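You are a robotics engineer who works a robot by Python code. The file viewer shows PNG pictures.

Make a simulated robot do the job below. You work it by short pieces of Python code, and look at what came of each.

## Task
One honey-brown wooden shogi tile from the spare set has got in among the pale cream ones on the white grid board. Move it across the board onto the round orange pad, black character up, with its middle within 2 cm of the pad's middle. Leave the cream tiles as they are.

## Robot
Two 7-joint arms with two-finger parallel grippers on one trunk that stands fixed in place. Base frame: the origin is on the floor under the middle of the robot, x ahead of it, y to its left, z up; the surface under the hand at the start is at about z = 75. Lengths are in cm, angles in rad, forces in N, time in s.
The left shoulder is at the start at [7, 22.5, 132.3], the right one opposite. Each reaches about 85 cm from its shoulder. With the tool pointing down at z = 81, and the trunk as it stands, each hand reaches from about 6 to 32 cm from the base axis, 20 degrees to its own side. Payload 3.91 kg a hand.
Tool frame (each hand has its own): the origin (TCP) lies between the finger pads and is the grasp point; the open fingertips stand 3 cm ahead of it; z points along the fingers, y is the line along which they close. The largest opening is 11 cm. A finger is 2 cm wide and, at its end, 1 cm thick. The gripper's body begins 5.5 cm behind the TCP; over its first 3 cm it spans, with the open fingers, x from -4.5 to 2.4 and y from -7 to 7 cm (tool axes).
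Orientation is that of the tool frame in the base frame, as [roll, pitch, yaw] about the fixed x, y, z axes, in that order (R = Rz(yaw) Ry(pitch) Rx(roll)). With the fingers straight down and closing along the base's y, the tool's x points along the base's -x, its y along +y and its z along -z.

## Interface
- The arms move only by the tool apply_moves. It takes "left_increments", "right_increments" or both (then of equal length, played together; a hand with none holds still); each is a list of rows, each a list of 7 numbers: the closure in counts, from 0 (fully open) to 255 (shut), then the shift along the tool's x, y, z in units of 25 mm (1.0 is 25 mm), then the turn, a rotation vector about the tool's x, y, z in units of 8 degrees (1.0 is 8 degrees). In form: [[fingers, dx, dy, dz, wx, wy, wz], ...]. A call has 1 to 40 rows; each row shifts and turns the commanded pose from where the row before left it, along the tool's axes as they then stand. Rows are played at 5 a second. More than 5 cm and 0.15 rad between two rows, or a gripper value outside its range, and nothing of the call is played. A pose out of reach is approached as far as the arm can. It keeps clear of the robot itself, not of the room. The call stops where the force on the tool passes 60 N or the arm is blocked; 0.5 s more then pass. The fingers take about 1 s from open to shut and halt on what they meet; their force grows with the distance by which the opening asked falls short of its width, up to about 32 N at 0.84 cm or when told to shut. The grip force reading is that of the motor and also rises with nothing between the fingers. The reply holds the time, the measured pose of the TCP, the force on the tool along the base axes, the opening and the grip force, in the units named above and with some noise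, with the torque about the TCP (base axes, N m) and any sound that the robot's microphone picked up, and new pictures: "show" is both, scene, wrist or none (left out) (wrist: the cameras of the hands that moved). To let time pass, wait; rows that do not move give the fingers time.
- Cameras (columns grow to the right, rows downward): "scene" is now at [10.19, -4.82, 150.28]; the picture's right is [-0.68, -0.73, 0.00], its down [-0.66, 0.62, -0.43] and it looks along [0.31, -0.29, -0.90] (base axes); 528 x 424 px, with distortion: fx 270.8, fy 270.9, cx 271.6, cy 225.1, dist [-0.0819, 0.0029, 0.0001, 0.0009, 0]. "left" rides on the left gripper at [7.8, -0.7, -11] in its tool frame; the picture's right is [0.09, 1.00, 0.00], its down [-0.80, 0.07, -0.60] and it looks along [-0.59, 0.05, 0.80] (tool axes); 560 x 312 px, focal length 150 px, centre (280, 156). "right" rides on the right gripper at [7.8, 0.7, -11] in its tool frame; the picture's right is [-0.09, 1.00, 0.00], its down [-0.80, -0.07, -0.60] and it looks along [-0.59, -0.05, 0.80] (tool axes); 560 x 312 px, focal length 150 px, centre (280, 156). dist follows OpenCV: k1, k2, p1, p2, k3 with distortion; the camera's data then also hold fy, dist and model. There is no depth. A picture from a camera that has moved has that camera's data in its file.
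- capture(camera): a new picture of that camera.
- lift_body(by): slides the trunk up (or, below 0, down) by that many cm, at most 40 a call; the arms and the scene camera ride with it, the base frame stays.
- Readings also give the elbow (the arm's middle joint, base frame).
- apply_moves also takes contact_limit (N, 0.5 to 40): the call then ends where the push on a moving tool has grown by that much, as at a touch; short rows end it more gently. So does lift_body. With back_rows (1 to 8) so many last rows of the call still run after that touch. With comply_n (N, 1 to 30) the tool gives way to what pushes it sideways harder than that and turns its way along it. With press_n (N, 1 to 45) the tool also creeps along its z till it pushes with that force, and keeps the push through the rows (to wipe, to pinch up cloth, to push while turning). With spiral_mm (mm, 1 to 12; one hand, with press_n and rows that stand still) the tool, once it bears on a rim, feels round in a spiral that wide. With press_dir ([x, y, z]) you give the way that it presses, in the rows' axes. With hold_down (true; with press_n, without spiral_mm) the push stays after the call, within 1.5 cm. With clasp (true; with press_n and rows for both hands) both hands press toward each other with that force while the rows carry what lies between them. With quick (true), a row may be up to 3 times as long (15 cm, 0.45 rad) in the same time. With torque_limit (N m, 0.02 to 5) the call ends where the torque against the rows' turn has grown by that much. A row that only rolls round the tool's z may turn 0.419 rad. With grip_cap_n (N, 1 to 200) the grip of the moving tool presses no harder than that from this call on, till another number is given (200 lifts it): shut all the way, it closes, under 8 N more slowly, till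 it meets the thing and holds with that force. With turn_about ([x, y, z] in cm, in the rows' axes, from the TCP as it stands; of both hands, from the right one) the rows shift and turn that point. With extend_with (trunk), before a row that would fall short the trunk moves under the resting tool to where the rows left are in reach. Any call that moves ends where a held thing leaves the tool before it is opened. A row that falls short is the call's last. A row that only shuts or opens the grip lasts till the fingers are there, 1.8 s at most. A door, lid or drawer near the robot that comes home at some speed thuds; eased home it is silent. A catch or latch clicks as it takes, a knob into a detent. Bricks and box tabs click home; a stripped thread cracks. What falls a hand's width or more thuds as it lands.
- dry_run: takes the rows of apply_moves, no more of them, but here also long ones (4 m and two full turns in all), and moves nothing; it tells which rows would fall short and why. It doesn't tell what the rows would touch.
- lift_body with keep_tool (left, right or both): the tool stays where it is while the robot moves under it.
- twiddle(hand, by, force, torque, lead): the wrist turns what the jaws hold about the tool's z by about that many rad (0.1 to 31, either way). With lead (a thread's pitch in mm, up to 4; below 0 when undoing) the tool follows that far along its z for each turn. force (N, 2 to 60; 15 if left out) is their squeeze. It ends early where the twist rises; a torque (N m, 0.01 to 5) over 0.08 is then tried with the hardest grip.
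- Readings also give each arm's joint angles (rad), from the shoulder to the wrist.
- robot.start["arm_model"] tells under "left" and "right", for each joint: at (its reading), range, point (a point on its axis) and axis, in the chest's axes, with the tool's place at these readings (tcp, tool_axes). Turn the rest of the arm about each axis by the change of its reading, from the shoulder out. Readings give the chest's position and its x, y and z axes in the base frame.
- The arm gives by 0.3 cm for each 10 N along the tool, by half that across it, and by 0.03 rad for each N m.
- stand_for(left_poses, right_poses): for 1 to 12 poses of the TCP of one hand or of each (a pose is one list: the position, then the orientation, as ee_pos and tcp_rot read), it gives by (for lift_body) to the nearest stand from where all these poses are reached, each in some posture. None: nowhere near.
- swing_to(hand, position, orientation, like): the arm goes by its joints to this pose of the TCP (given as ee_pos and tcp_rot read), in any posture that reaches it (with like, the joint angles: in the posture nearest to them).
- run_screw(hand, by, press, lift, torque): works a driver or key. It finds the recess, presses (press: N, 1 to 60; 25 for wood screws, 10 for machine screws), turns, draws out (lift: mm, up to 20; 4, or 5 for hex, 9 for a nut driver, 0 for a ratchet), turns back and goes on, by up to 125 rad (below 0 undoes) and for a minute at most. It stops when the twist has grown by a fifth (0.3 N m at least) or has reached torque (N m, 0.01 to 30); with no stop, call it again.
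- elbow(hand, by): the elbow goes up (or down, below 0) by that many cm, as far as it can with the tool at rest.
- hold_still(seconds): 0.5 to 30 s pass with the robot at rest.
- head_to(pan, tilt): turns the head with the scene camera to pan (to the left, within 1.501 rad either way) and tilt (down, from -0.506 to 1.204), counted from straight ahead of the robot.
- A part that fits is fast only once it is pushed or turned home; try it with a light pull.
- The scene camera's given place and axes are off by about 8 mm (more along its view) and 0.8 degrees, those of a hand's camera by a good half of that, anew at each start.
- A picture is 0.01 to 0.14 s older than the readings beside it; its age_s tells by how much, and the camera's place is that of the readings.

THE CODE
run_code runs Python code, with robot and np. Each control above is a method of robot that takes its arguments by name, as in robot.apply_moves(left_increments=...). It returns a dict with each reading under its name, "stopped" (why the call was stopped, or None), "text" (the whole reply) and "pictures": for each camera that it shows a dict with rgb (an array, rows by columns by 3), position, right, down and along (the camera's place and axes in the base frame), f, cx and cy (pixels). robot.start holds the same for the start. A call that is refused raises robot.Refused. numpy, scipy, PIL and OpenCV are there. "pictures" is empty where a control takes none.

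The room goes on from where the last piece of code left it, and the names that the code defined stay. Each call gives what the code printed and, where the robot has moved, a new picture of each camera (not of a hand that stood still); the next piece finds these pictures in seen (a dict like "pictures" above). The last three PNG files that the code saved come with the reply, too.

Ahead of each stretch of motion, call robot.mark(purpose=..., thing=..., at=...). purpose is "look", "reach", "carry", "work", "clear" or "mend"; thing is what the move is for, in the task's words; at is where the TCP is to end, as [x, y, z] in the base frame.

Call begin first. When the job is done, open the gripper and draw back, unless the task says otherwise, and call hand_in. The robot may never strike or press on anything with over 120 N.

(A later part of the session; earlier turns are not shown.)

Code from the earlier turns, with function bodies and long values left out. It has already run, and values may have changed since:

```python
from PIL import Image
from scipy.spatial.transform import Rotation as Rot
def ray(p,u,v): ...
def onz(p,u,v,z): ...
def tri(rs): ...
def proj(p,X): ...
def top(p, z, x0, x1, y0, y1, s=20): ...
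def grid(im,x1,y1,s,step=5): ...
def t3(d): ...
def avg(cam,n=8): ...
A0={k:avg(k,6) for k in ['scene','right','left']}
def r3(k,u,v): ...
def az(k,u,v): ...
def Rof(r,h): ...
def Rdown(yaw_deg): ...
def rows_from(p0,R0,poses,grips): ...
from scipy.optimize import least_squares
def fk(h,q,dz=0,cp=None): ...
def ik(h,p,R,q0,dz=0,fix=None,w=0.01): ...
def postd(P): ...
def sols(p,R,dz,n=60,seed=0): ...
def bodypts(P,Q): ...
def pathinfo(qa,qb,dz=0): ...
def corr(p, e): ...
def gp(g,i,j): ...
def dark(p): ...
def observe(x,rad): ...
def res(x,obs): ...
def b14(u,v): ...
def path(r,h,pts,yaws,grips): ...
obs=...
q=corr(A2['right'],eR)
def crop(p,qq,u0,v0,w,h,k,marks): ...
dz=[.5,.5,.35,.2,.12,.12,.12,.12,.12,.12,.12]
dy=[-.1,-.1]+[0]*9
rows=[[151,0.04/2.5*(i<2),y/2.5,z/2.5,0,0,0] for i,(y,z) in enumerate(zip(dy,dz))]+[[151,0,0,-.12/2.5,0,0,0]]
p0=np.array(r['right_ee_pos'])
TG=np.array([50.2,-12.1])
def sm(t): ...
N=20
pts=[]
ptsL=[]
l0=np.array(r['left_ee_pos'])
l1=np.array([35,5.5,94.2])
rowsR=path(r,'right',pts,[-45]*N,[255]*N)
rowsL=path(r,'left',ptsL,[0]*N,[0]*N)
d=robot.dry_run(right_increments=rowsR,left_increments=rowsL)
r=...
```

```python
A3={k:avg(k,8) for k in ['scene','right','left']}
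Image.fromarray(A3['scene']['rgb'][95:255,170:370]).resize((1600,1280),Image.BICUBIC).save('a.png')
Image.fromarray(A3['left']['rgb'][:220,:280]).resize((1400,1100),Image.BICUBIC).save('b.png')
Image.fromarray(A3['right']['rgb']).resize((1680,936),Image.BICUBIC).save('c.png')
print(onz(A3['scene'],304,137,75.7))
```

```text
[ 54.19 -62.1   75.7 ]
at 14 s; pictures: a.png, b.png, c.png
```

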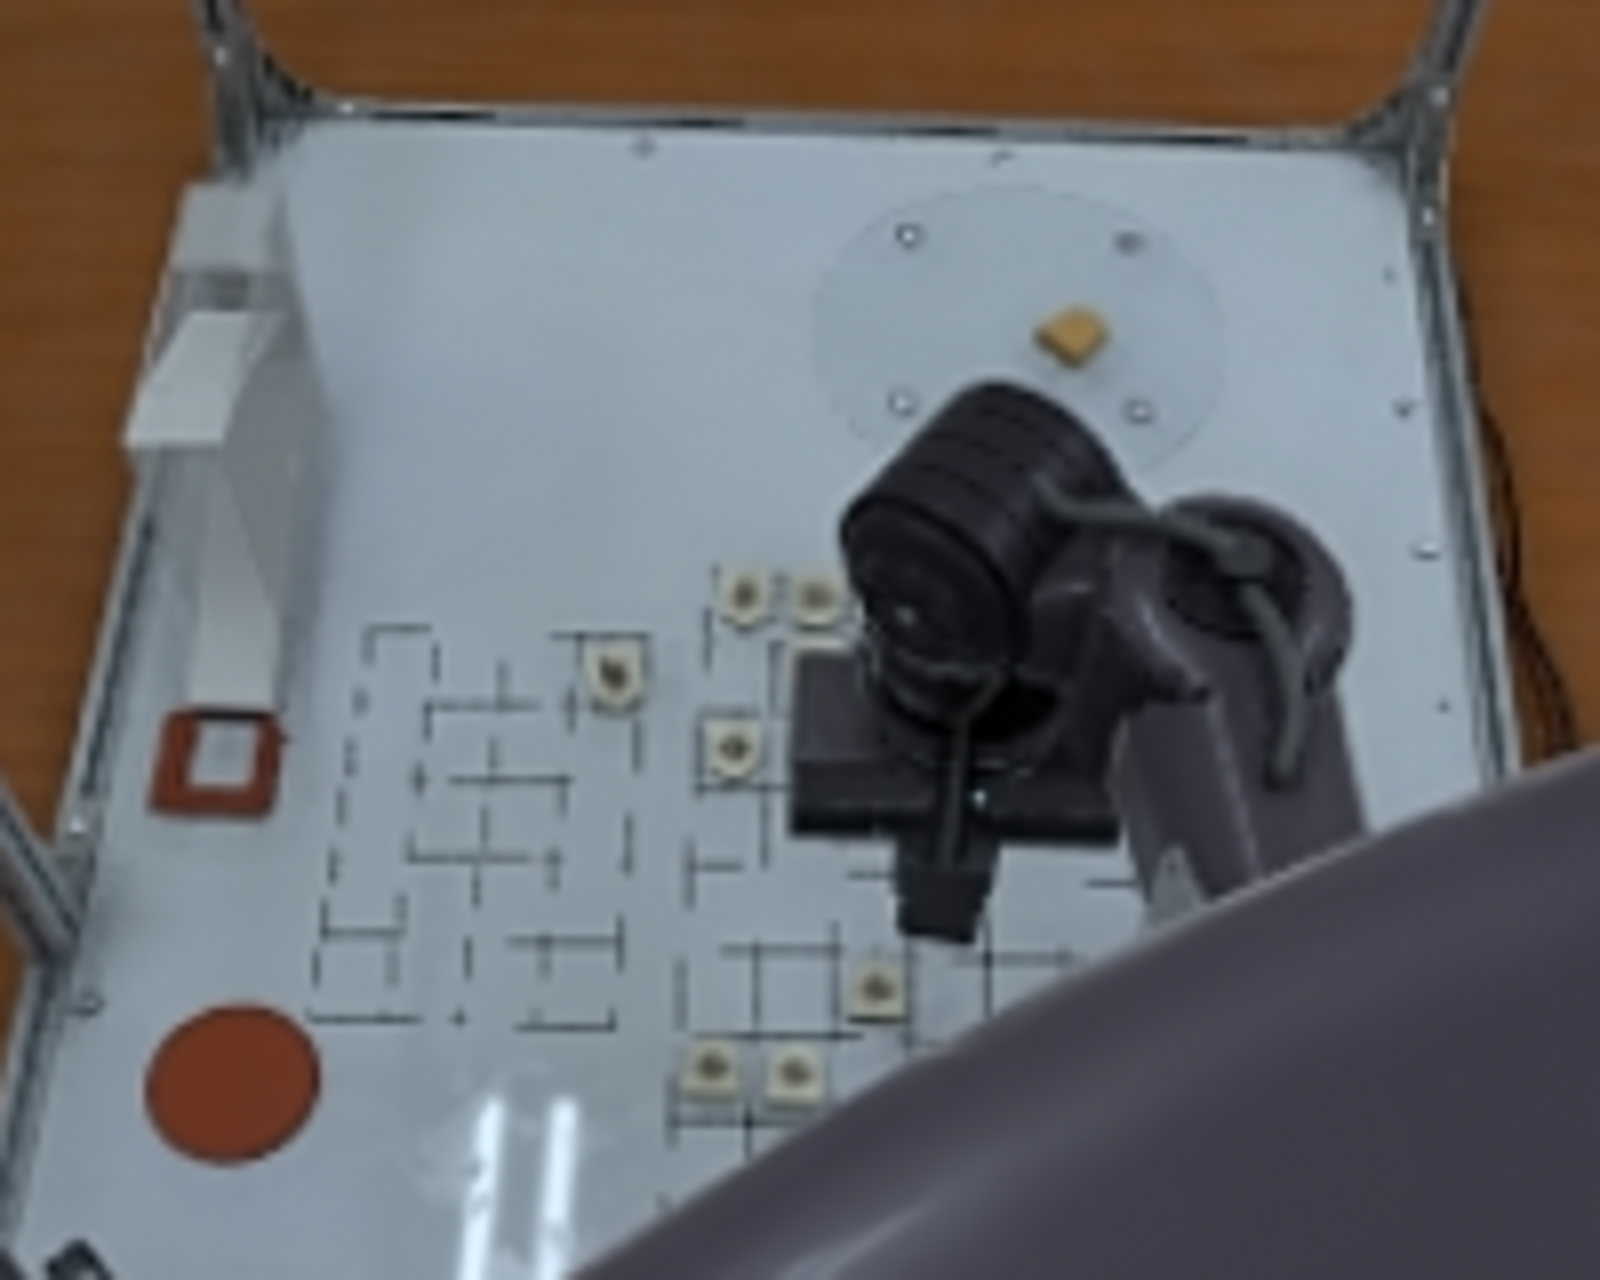

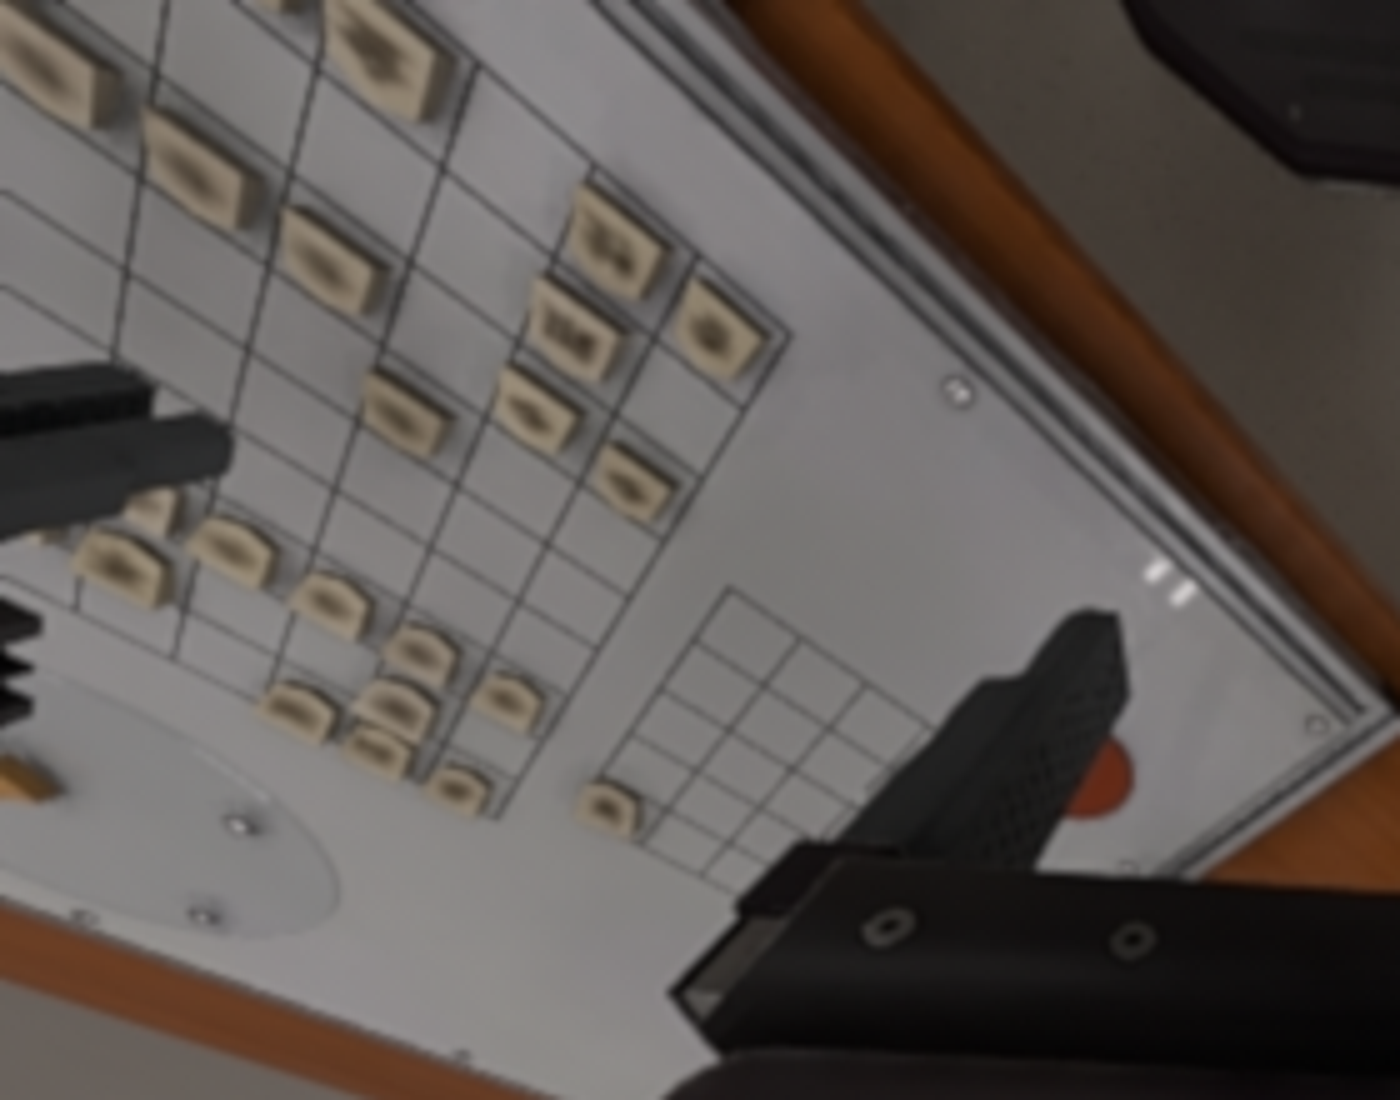

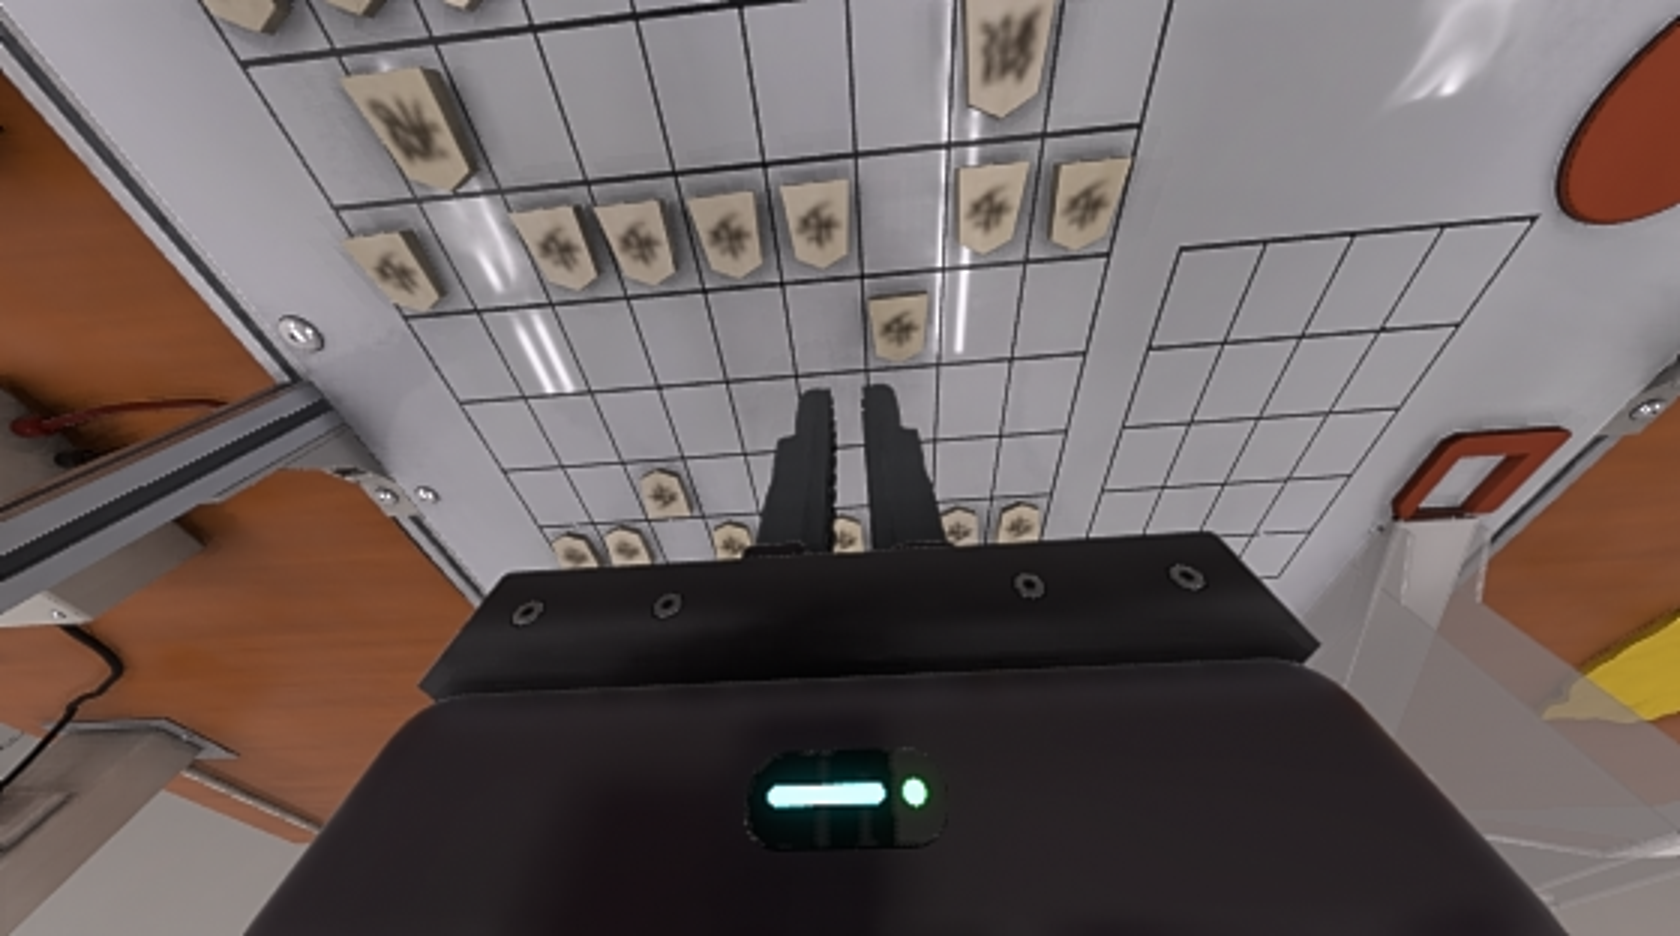

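```python
ps=A3['scene']
print('pad by scene',onz(ps,170+(233+.5)/8-.5,95+(1083+.5)/8-.5,75.1),'lone',onz(ps,170+(613+.5)/8-.5,95+(675+.5)/8-.5,75.7),'post L',onz(ps,170+(50+.5)/8-.5,95+(945+.5)/8-.5,76))
Image.fromarray(np.hstack([grid(top(ps,75.8,44,66,-74,-52,36),66,-52,36,2),grid(top(A3['left'],75.8,44,66,-74,-52,36),66,-52,36,2)])).save('a.png')
Image.fromarray(np.hstack([grid(top(A0['left'],75.6,25,60,-62,-27,24),60,-27,24,5),grid(top(A3['left'],75.6,25,60,-62,-27,24),60,-27,24,5)])).save('b.png')
def Rt(az,tilt,roll=0): # tool pointing outward along az, tilted from straight down, camera up at roll 0
    return Rot.from_euler('z',az,degrees=True)*Rot.from_euler('y',-tilt,degrees=True)*Rdown(0)*Rot.from_euler('z',roll,degrees=True)
print(Rt(0,58).as_matrix())
qn=np.array(r['right_joint angles'])
for dz in (-14,-18,-22):
    print('dz',dz)
    for nm,p,R,qi in [('hover',[54.3,-63,84],Rt(5,0),[.7,.3,.6,.6,0,-1.2,-.5]),('grasp',[54.3,-63,78.2],Rt(5,0),[.7,.3,.6,.6,0,-1.2,-.5]),('pad',[50.5,-12.4,78.2],Rt(13,0),[.2,0,-.2,1.5,0,-1.7,0]),('tilt',[48,-13,77.5],Rt(13,58),[-.3,0,-.2,1.9,0,-.5,0])]:
        q,e=ik('right',np.array(p),R,np.array(qi),dz);P,_=fk('right',q,dz);print('  ',nm,q,round(e,2),'elbow',P[3],'w',P[4],'post',round(postd(P),1))
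```

```text
pad by scene [ 50.48 -11.73  75.1 ] lone [ 54.44 -34.5   75.7 ] post L [59.81 -9.86 76.  ]
[[-0.53  0.    0.85]
 [ 0.    1.    0.  ]
 [-0.85  0.   -0.53]]
dz -14
   hover [ 0.87  0.59  0.45  0.59 -0.14 -1.6  -0.67] 0.0 elbow [ 26.71 -39.89 103.94] w [ 48.05 -58.86 102.78] post 14.3
   grasp [ 0.96  0.62  0.37  0.29 -0.07 -1.38 -0.73] 0.0 elbow [ 27.6  -40.47 106.06] w [ 48.41 -58.59  98.65] post 14.5
   pad [ 0.25 -0.06 -0.22  1.58  0.   -1.83 -0.  ] 0.0 elbow [ 16.11 -20.29  89.75] w [ 43.44 -14.02  95.25] post 31.6
   tilt [-0.4   0.06 -0.19  1.96 -0.02 -0.55 -0.02] 0.0 elbow [ -2.96 -23.77  89.95] w [ 24.97 -18.22  87.65] post 32.1
dz -18
   hover [ 0.88  0.59  0.46  0.69 -0.16 -1.71 -0.66] 0.0 elbow [ 26.87 -39.88 100.15] w [ 48.06 -58.95 101.99] post 14.4
   grasp [ 0.88  0.6   0.44  0.53 -0.13 -1.54 -0.68] 0.0 elbow [ 26.77 -39.97 100.13] w [ 48.08 -58.81  97.4 ] post 14.3
   pad [ 0.28 -0.06 -0.22  1.65  0.   -1.94 -0.  ] 0.0 elbow [ 17.07 -20.09  86.09] w [ 43.68 -13.95  94.5 ] post 31.6
   tilt [-0.4   0.06 -0.19  2.08 -0.02 -0.66 -0.02] 0.0 elbow [ -3.02 -23.7   85.97] w [ 25.   -18.2   86.82] post 32.1
dz -22
   hover [ 0.92  0.6   0.45  0.75 -0.17 -1.8  -0.66] 0.0 elbow [ 27.28 -40.03  96.94] w [ 48.15 -59.05 101.32] post 14.5
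   grasp [ 0.87  0.59  0.46  0.65 -0.15 -1.66 -0.67] 0.0 elbow [ 26.76 -39.86  95.97] w [ 48.05 -58.91  96.53] post 14.3
   pad [ 0.31 -0.07 -0.21  1.71  0.   -2.01 -0.  ] 0.92 elbow [ 18.01 -19.85  82.47] w [ 43.78 -13.94  93.27] post 31.6
   tilt [-0.39  0.05 -0.19  2.18 -0.02 -0.77 -0.03] 0.0 elbow [ -2.62 -23.54  81.82] w [ 25.13 -18.14  85.97] post 32.1
at 14 s; pictures: a.png, b.png
```

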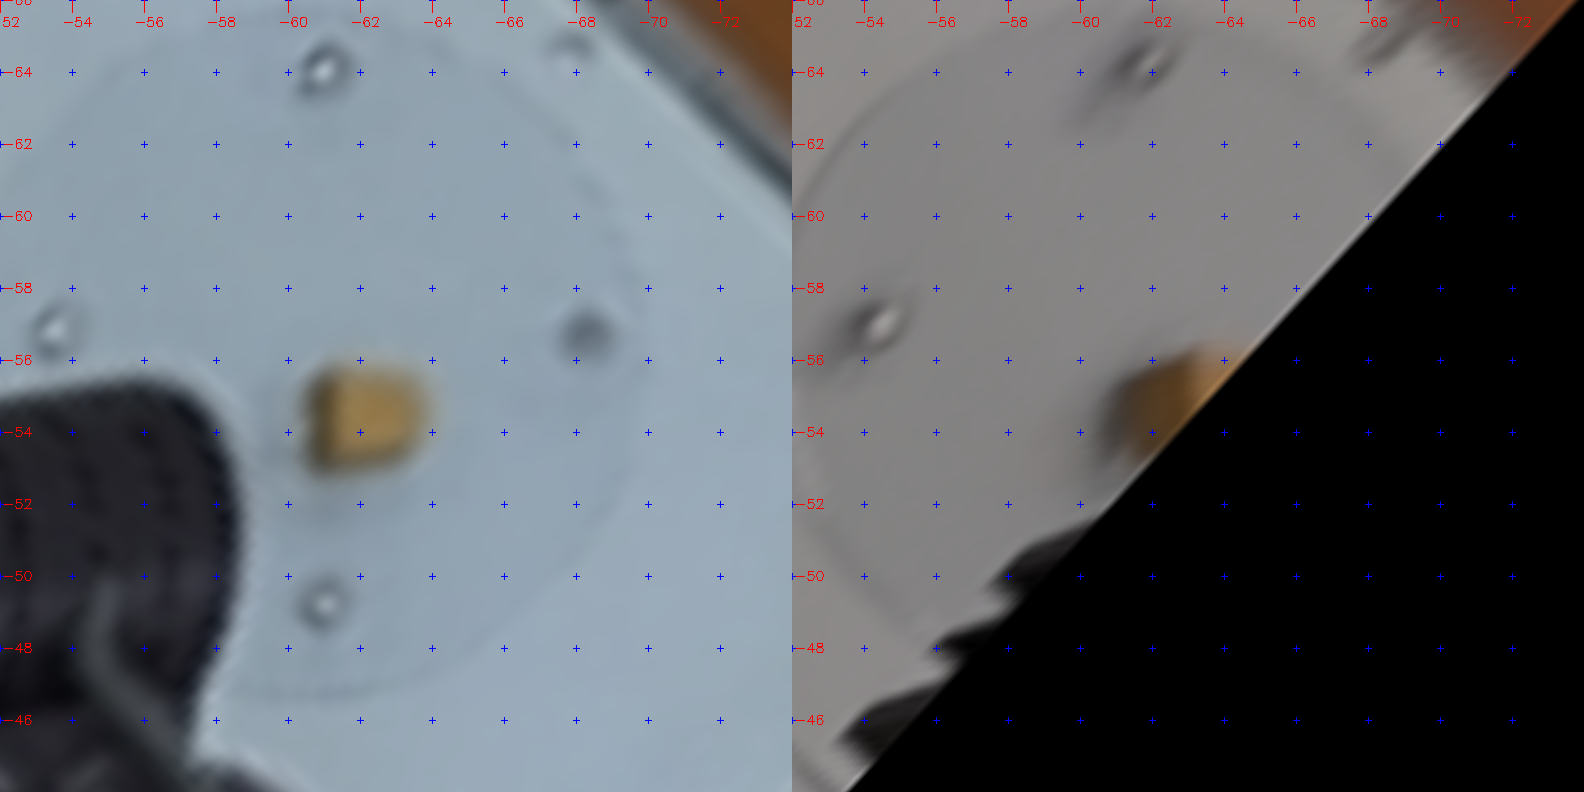

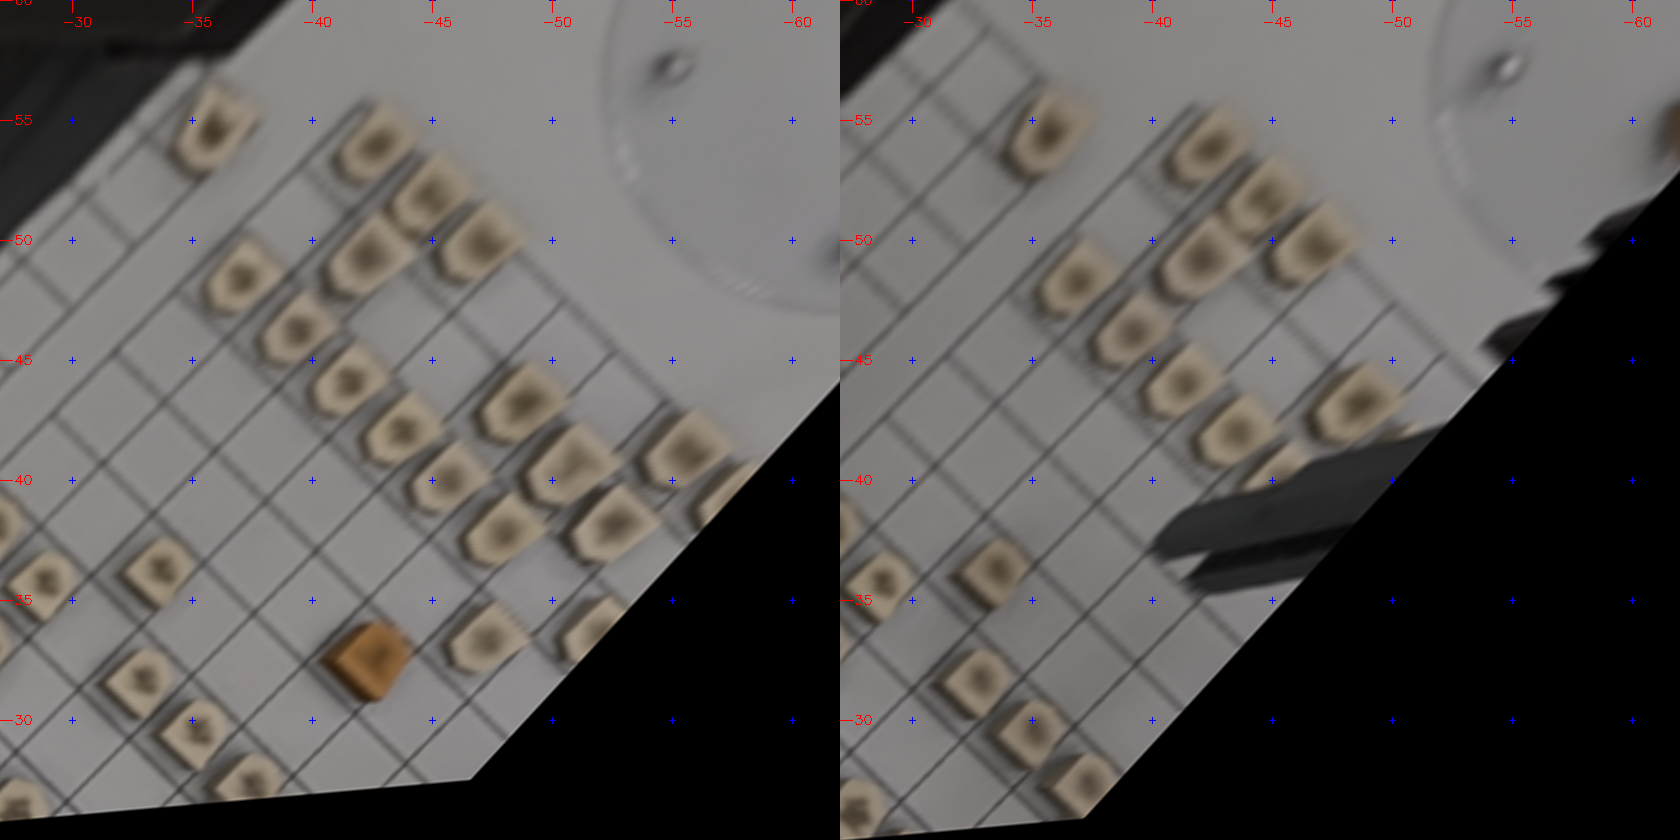

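```python
N=14;p0=np.array(r['right_ee_pos']);p1=np.array([53.8,-62.6,99.0]);l0=np.array(r['left_ee_pos']);l1=np.array([32,8,96.5])
pts=[p0+(p1-p0)*sm(i/N) for i in range(1,N+1)];yaws=[-45+48*sm(i/N) for i in range(1,N+1)]
rowsR=path(r,'right',pts,yaws,[139]*N);rowsL=path(r,'left',[l0+(l1-l0)*sm(i/8) for i in range(1,N+1)],[0]*N,[0]*N)
d=robot.dry_run(right_increments=rowsR,left_increments=rowsL);print(d['text'])
if d['text'].strip()=='every row is in reach':
    robot.mark(purpose='mend',thing='honey-brown shogi tile',at=[53.8,-62.6,84])
    r=robot.apply_moves(right_increments=rowsR,left_increments=rowsL);print(r['text'])
    if r['stopped'] is None and abs(r['right_ee_pos'][2]-99)<1:
        r=robot.lift_body(by=-15);print(r['text'])
```

```text
right hand would fall short: row 6, 7, 8, 9, 10, 11, 12, 13, 14 (row 6: the arm would meet the robot's body; short by 3.2 cm and 0.07 rad; another posture of the arm reaches the last pose; with extend_with the robot looks for a place from which the rows are in reach)
at 14 s; pictures: scene
```

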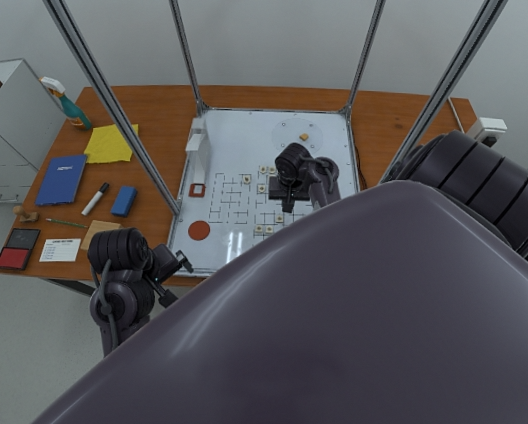

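```python
for nm,fz in [('late',lambda t:sm((t-.4)/.6)),('later',lambda t:t**3),('sq',lambda t:sm(t)**2)]:
    pts=[[*(p0+(p1-p0)*sm(i/N))[:2],p0[2]+(99-p0[2])*fz(i/N)] for i in range(1,N+1)]
    print(nm,robot.dry_run(right_increments=path(r,'right',pts,yaws,[139]*N))['text'])
qn=np.array(r['right_joint angles'])
qt,e=ik('right',p1,Rt(3,0),np.array([.88,.59,.46,.62,0,-1.63,-.66]),0,(4,-0.1));print(qt,e,pathinfo(qn,qt))
for s in np.linspace(0,1,7):
    P,Q=fk('right',qn+(qt-qn)*s);print(P[-1],P[3],postd(P).round(1))
```

```text
late every row is in reach
later every row is in reach
sq every row is in reach
[ 0.82  0.57  0.47  0.7  -0.1  -1.66 -0.68] 1.6643144488826841e-06 dev 6.2 post 14.5 handpost 16.7 minz 79.4 tilt 2
[ 35.87 -35.68  82.38] [  5.38 -20.25 102.35] 17.8
[ 41.26 -39.08  83.05] [ 10.06 -23.61 102.43] 18.6
[ 46.03 -43.13  84.77] [ 14.59 -26.95 103.59] 18.6
[ 49.9  -47.72  87.45] [ 18.71 -30.23 105.78] 18.0
[ 52.62 -52.67  90.92] [ 22.17 -33.41 108.85] 17.1
[ 53.95 -57.73  94.88] [ 24.76 -36.46 112.6 ] 15.9
[ 53.8 -62.6  99. ] [ 26.33 -39.32 116.78] 14.5
at 14 s; pictures: scene
```

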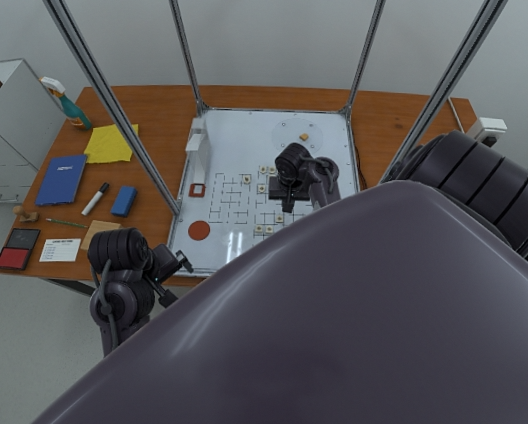

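```python
robot.mark(purpose='mend',thing='honey-brown shogi tile',at=[53.8,-62.6,84])
r=robot.swing_to(hand='right',position=[float(a) for a in p1],orientation=[float(a) for a in Rt(3,0).as_euler('xyz')],like=[float(a) for a in qt])
print(r['stopped'],r['right_ee_pos'],r['right_joint angles'])
l0=np.array(r['left_ee_pos'])
rowsL=path(r,'left',[l0+(l1-l0)*sm(i/4) for i in range(1,5)],[0]*4,[0]*4)
r=robot.apply_moves(left_increments=rowsL,right_increments=[[139,0,0,0,0,0,0]]*4);print(r['stopped'],r['left_ee_pos'])
if r['stopped'] is None and abs(r['right_ee_pos'][2]-99)<1:
    r=robot.lift_body(by=-15);print(r['text'])
```

```text
None [53.93, -62.66, 99.03] [0.796, 0.557, 0.496, 0.754, -0.106, -1.686, -0.674]
None [31.87, 8.12, 96.61]
t: 21.0
left_ee_pos: [31.97, 8.01, 81.55]
left_tcp_rot: [3.14, 0.0, 3.141]
left_ft_force: [0.7, -0.7, -0.9]
left_wrist_torque: [-0.05, 0.01, -0.04]
left_finger_gap: 11.0
left_finger_force: 0.0
left_joint angles: [-0.251, 0.042, -0.443, 2.231, -0.171, -1.99, 0.597]
left_elbow: [1.41, 22.97, 88.0]
right_ee_pos: [53.75, -62.59, 84.22]
right_tcp_rot: [3.14, -0.003, -3.092]
right_ft_force: [-0.2, 1.2, -0.7]
right_wrist_torque: [-0.02, 0.0, -0.01]
right_finger_gap: 5.05
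right_finger_force: 0.1
right_joint angles: [0.798, 0.559, 0.492, 0.744, -0.106, -1.682, -0.672]
right_elbow: [26.11, -39.13, 101.46]
trunk travel left (down, up): [-66.9, 27.1]
chest position: [0.37, -0.08, 117.55]
chest axes: [[1.0, 0.0, -0.0029], [0.0, 1.0, 0.0019], [0.0029, -0.0019, 1.0]]
head pan, tilt: [-0.752, 1.122]
at 21 s; pictures: scene, right, left
```

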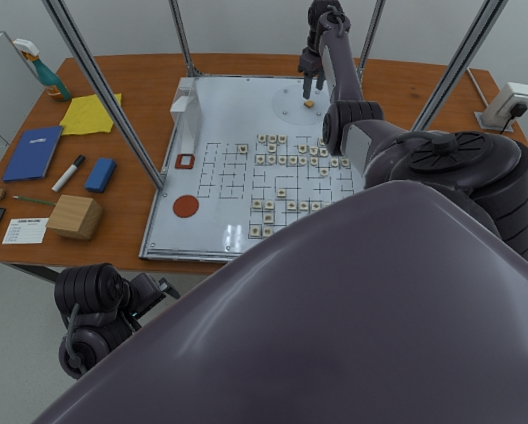

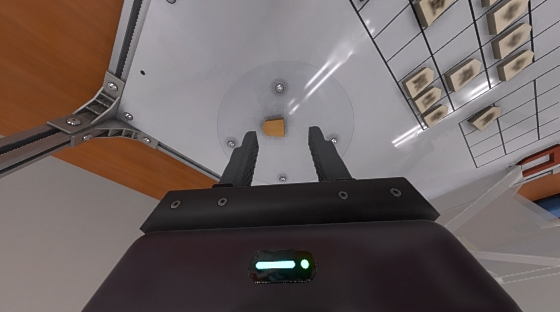

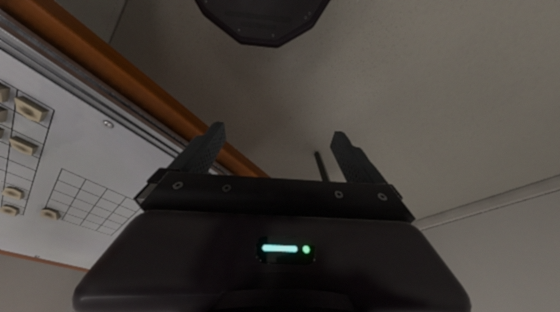

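```python
A4={k:avg(k,8) for k in ['scene','right']}
Image.fromarray(crop(A4['right'],A4['right'],230,90,110,80,11,[])).save('a.png')
Image.fromarray(A4['scene']['rgb'][60:250,140:380]).resize((240*7,190*7),Image.BICUBIC).save('b.png')
Image.fromarray(np.hstack([grid(top(A4['right'],z,49,60,-68,-57,60),60,-57,60,1) for z in (75.1,75.9)])).save('c.png')
```

```text
at 21 s; pictures: a.png, b.png, c.png
```

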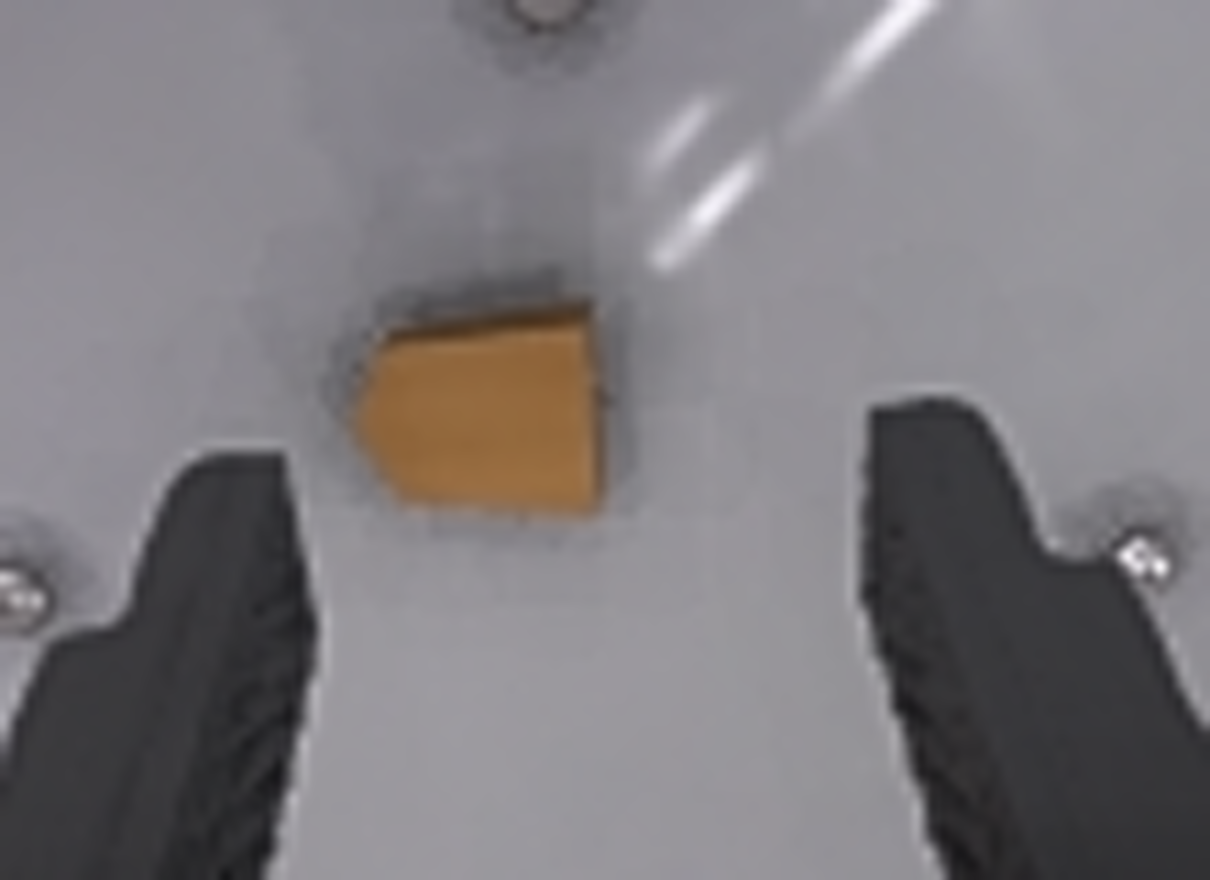

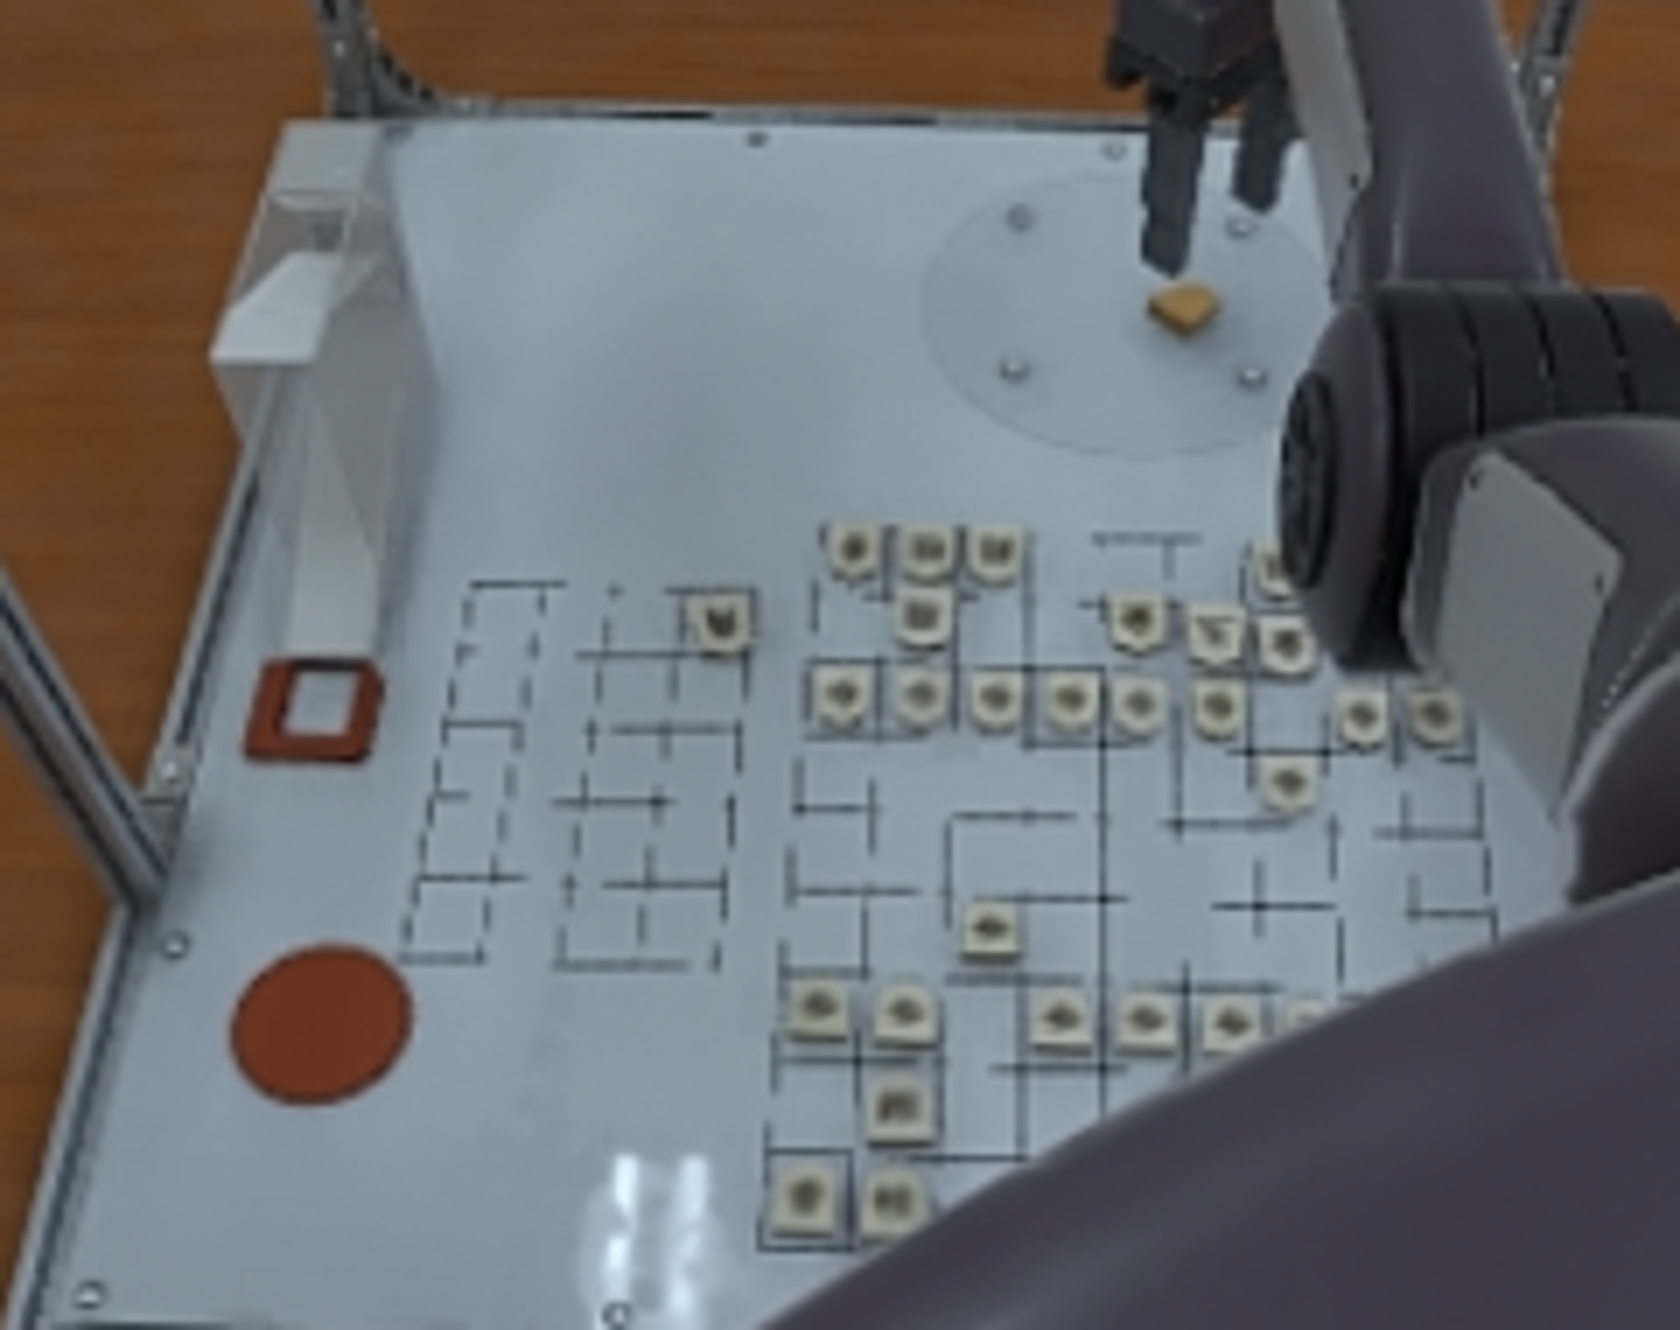

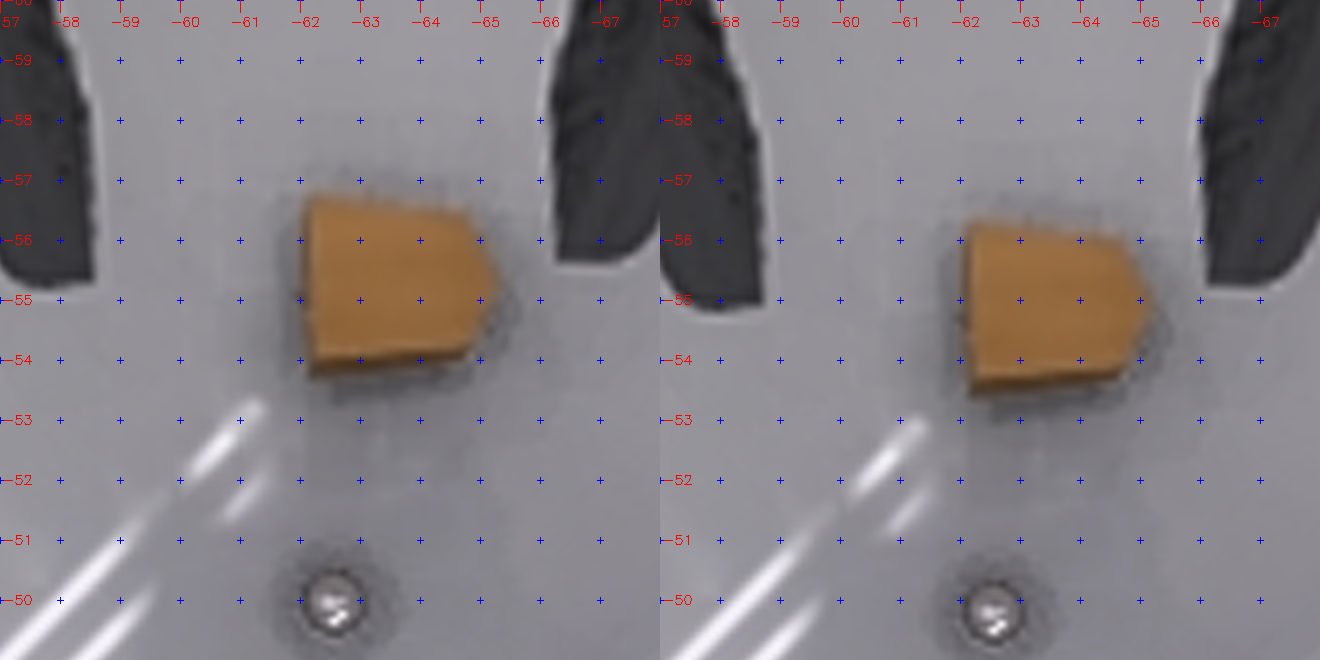

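```python
def toolcam(p,r):
    R=Rof(r,'right').inv();t=np.array(r['right_ee_pos']);q=dict(p)
    q['position']=R.apply(p['position']-t)
    for k in('right','down','along'):q[k]=R.apply(p[k])
    return q
TC=toolcam(A4['right'],r);print(TC['position'],TC['right'],TC['down'],TC['along'])
def c11(u,v,u0=230,v0=100,k=11): return np.array([u0+(u+.5)/k-.5,v0+(v+.5)/k-.5])
fobs=[(4.46,-1,c11(318,342)),(4.46,1,c11(838,298)),(5.05,-1,c11(285,345)),(5.05,1,c11(870,297)),(1.59,-1,c11(472,330)),(1.59,1,c11(675,313)),(11,-1,c11(682,403,0,0,3)),(11,1,c11(1020,375,0,0,3))]
robs=[(4.46,-1,c11(347,520)),(4.46,1,c11(834,480)),(5.05,-1,c11(318,520)),(5.05,1,c11(862,475))]
# grid lines of the two close views (TCP 80.0 and 84.01; board at 75.0), each with its own in-plane pose
def cam_at(z): 
    R=Rdown(-45);q=dict(TC);q['position']=R.apply(TC['position'])+[0,0,z]
    for k in('right','down','along'):q[k]=R.apply(TC[k])
    return q
def res2(y):
    e=y[:6];q=corr(TC,e);hw,ex=y[6:8];out=[]
    for g,sg,uv in fobs: out+=list((proj(q,[hw,sg*(g/2+ex),3])-uv)/0.4)
    for g,sg,uv in robs: out+=list((proj(q,[-hw,sg*(g/2+ex),3])-uv)/1.5)
    for n,(vi,z) in enumerate([(1,84.01),(3,80.0)]):
        o=obs[obs[:,0]==vi];qq=corr(cam_at(z),e);g=[y[8+3*n],y[9+3*n],75.0,y[10+3*n],3.0,3.75]
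        out+=list(((proj(qq,gp(g,o[:,1],o[:,2]))-o[:,3:5])*o[:,5:7]).sum(1)/1.0)
    out+=list(e/np.array([.4,.4,.4,.01,.01,.01]))+[(hw-1)/.1]
    return np.array(out)
s=least_squares(res2,np.r_[np.zeros(6),1,.15,32.86-33.6,-18.48+38.57,-.785,32.86-32.54,-18.48+41.63,-.785],loss='soft_l1');y=s.x
print(y[:3],np.degrees(y[3:6]),y[6:],'\n',s.fun[:24],np.median(abs(s.fun[24:-7])))
eR=y[:6];q=corr(A4['right'],eR)
V=[c11(*uv,230,90) for uv in [(588,318),(600,515),(402,498),(352,422),(385,347)]]
for z in(75.7,76.0):
    W=np.array([onz(q,*uv,z) for uv in V]);print(z,W[:,:2].tolist(),'width',np.linalg.norm(W[0]-W[1]),'len',np.linalg.norm((W[0]+W[1])/2-W[3]))
print('bottom',onz(q,*c11(590,300,230,90),75.0),onz(q,*c11(590,300,230,90),75.2))
```

```text
[  7.95   0.64 -10.68] [-0.09  1.   -0.  ] [-0.8  -0.07 -0.59] [-0.59 -0.05  0.8 ]
[-0.14  0.29  0.48] [ 0.4  -0.37  0.04] [ 0.94  0.09 -0.75 19.95 -0.79  0.16 23.01 -0.79] 
 [-0.06  0.35 -0.34  0.69  0.08  0.27  0.03  0.29  0.99  0.12 -0.24  0.31 -2.12 -1.45  0.52 -1.41  0.29 -0.03  0.04  0.18  0.22  0.11  0.24  0.34] 0.19400971816463577
75.7 [[53.95947299994394, -62.469584092328134], [56.63590794782304, -62.3932882801994], [56.28605507188381, -64.93637724076423], [55.199125589002506, -65.45964611381886], [54.22772150107278, -64.94629903205163]] width 2.6775221906040283 len 3.029813591935128
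76.0 [[53.838970464759285, -62.47029220944767], [56.47315492197037, -62.39520081123563], [56.12882486125284, -64.89814429526592], [55.05905376438412, -65.41315278947017], [54.10298436612599, -64.90790946008626]] width 2.6352545366051254 len 2.981984627889741
bottom [ 54.01 -62.44  75.  ] [ 53.93 -62.44  75.2 ]
at 21 s; pictures: none, as the robot has not moved
```

```python
def goto(r,p1,R1,N,g,h='right',zlate=False):
    p0=np.array(r[h+'_ee_pos']);R0=Rof(r,h);w=(R0.inv()*R1).as_rotvec();p1=np.array(p1,float);poses=[]
    for i in range(1,N+1):
        s=sm(i/N);p=p0+(p1-p0)*s
        if zlate: p[:2]=(p0+(p1-p0)*sm(i/(N-1.5)))[:2]
        poses.append((p,R0*Rot.from_rotvec(w*s)))
    return rows_from(p0,R0,poses,[g]*N)
T2=[55.16,-63.93]
rows=goto(r,[*T2,79.2],Rt(1,0),5,139,zlate=True)
print(robot.dry_run(right_increments=rows+[[139,0,0,.6,0,0,0]])['text'])
robot.mark(purpose='mend',thing='honey-brown shogi tile',at=[*T2,78.2])
r=robot.apply_moves(right_increments=rows,show='wrist');print(r['stopped'],r['right_ee_pos'])
err=Rof(r,'right').inv().apply(np.array([*T2,r['right_ee_pos'][2]])-r['right_ee_pos'])
dz=[.3,.25,.15]+[.11]*8
rows=[[139,err[0]/5*(i<2),err[1]/5*(i<2),z/2.5,0,0,0] for i,z in enumerate(dz)]+[[139,0,0,-.1/2.5,0,0,0]]
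r=robot.apply_moves(right_increments=rows,contact_limit=3,back_rows=1,show='wrist');print(r['text'])
def mk(r,pts,col=(0,255,0)): return [(np.array(r['right_ee_pos'])+Rof(r,'right').apply(p),col) for p in pts]
p=r['pictures']['right'];Image.fromarray(crop(p,corr(p,eR),230,100,110,80,11,mk(r,[[0,-1.5,2.5],[0,1.5,2.3],[0,0,3.1]]))).save('a.png')
```

```text
right hand would fall short: row 6 (row 6: the arm is stretched; short by 1.2 cm and 0.0 rad; the last pose is in reach with the trunk moved by -5.0 cm; with extend_with the robot looks for a place from which the rows are in reach)
None [55.34, -63.94, 79.05]
t: 24.8
left_ee_pos: [31.93, 8.13, 81.47]
left_tcp_rot: [3.14, 0.0, 3.141]
left_ft_force: [0.2, 0.5, 0.5]
left_wrist_torque: [0.03, 0.0, 0.03]
left_finger_gap: 11.0
left_finger_force: 0.1
left_joint angles: [-0.253, 0.044, -0.442, 2.227, -0.173, -1.984, 0.597]
left_elbow: [1.14, 22.95, 88.12]
right_ee_pos: [54.98, -64.01, 78.35]
right_tcp_rot: [-3.14, 0.004, -3.118]
right_ft_force: [-0.2, 0.6, -0.1]
right_wrist_torque: [0.01, -0.01, 0.01]
right_finger_gap: 5.05
right_finger_force: 0.1
right_joint angles: [1.103, 0.66, 0.298, 0.106, -0.014, -1.306, -0.724]
right_elbow: [28.79, -41.51, 108.63]
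right joints allow a turn about the tool's z of: [3.84, -2.269]
a touch in row 5; it went on from row 12
trunk travel left (down, up): [-67.0, 27.0]
chest position: [0.26, -0.22, 117.61]
chest axes: [[1.0, 0.0, -0.0032], [0.0, 1.0, 0.002], [0.0032, -0.002, 1.0]]
head pan, tilt: [-0.752, 1.122]
at 25 s; pictures: scene, right, a.png
```

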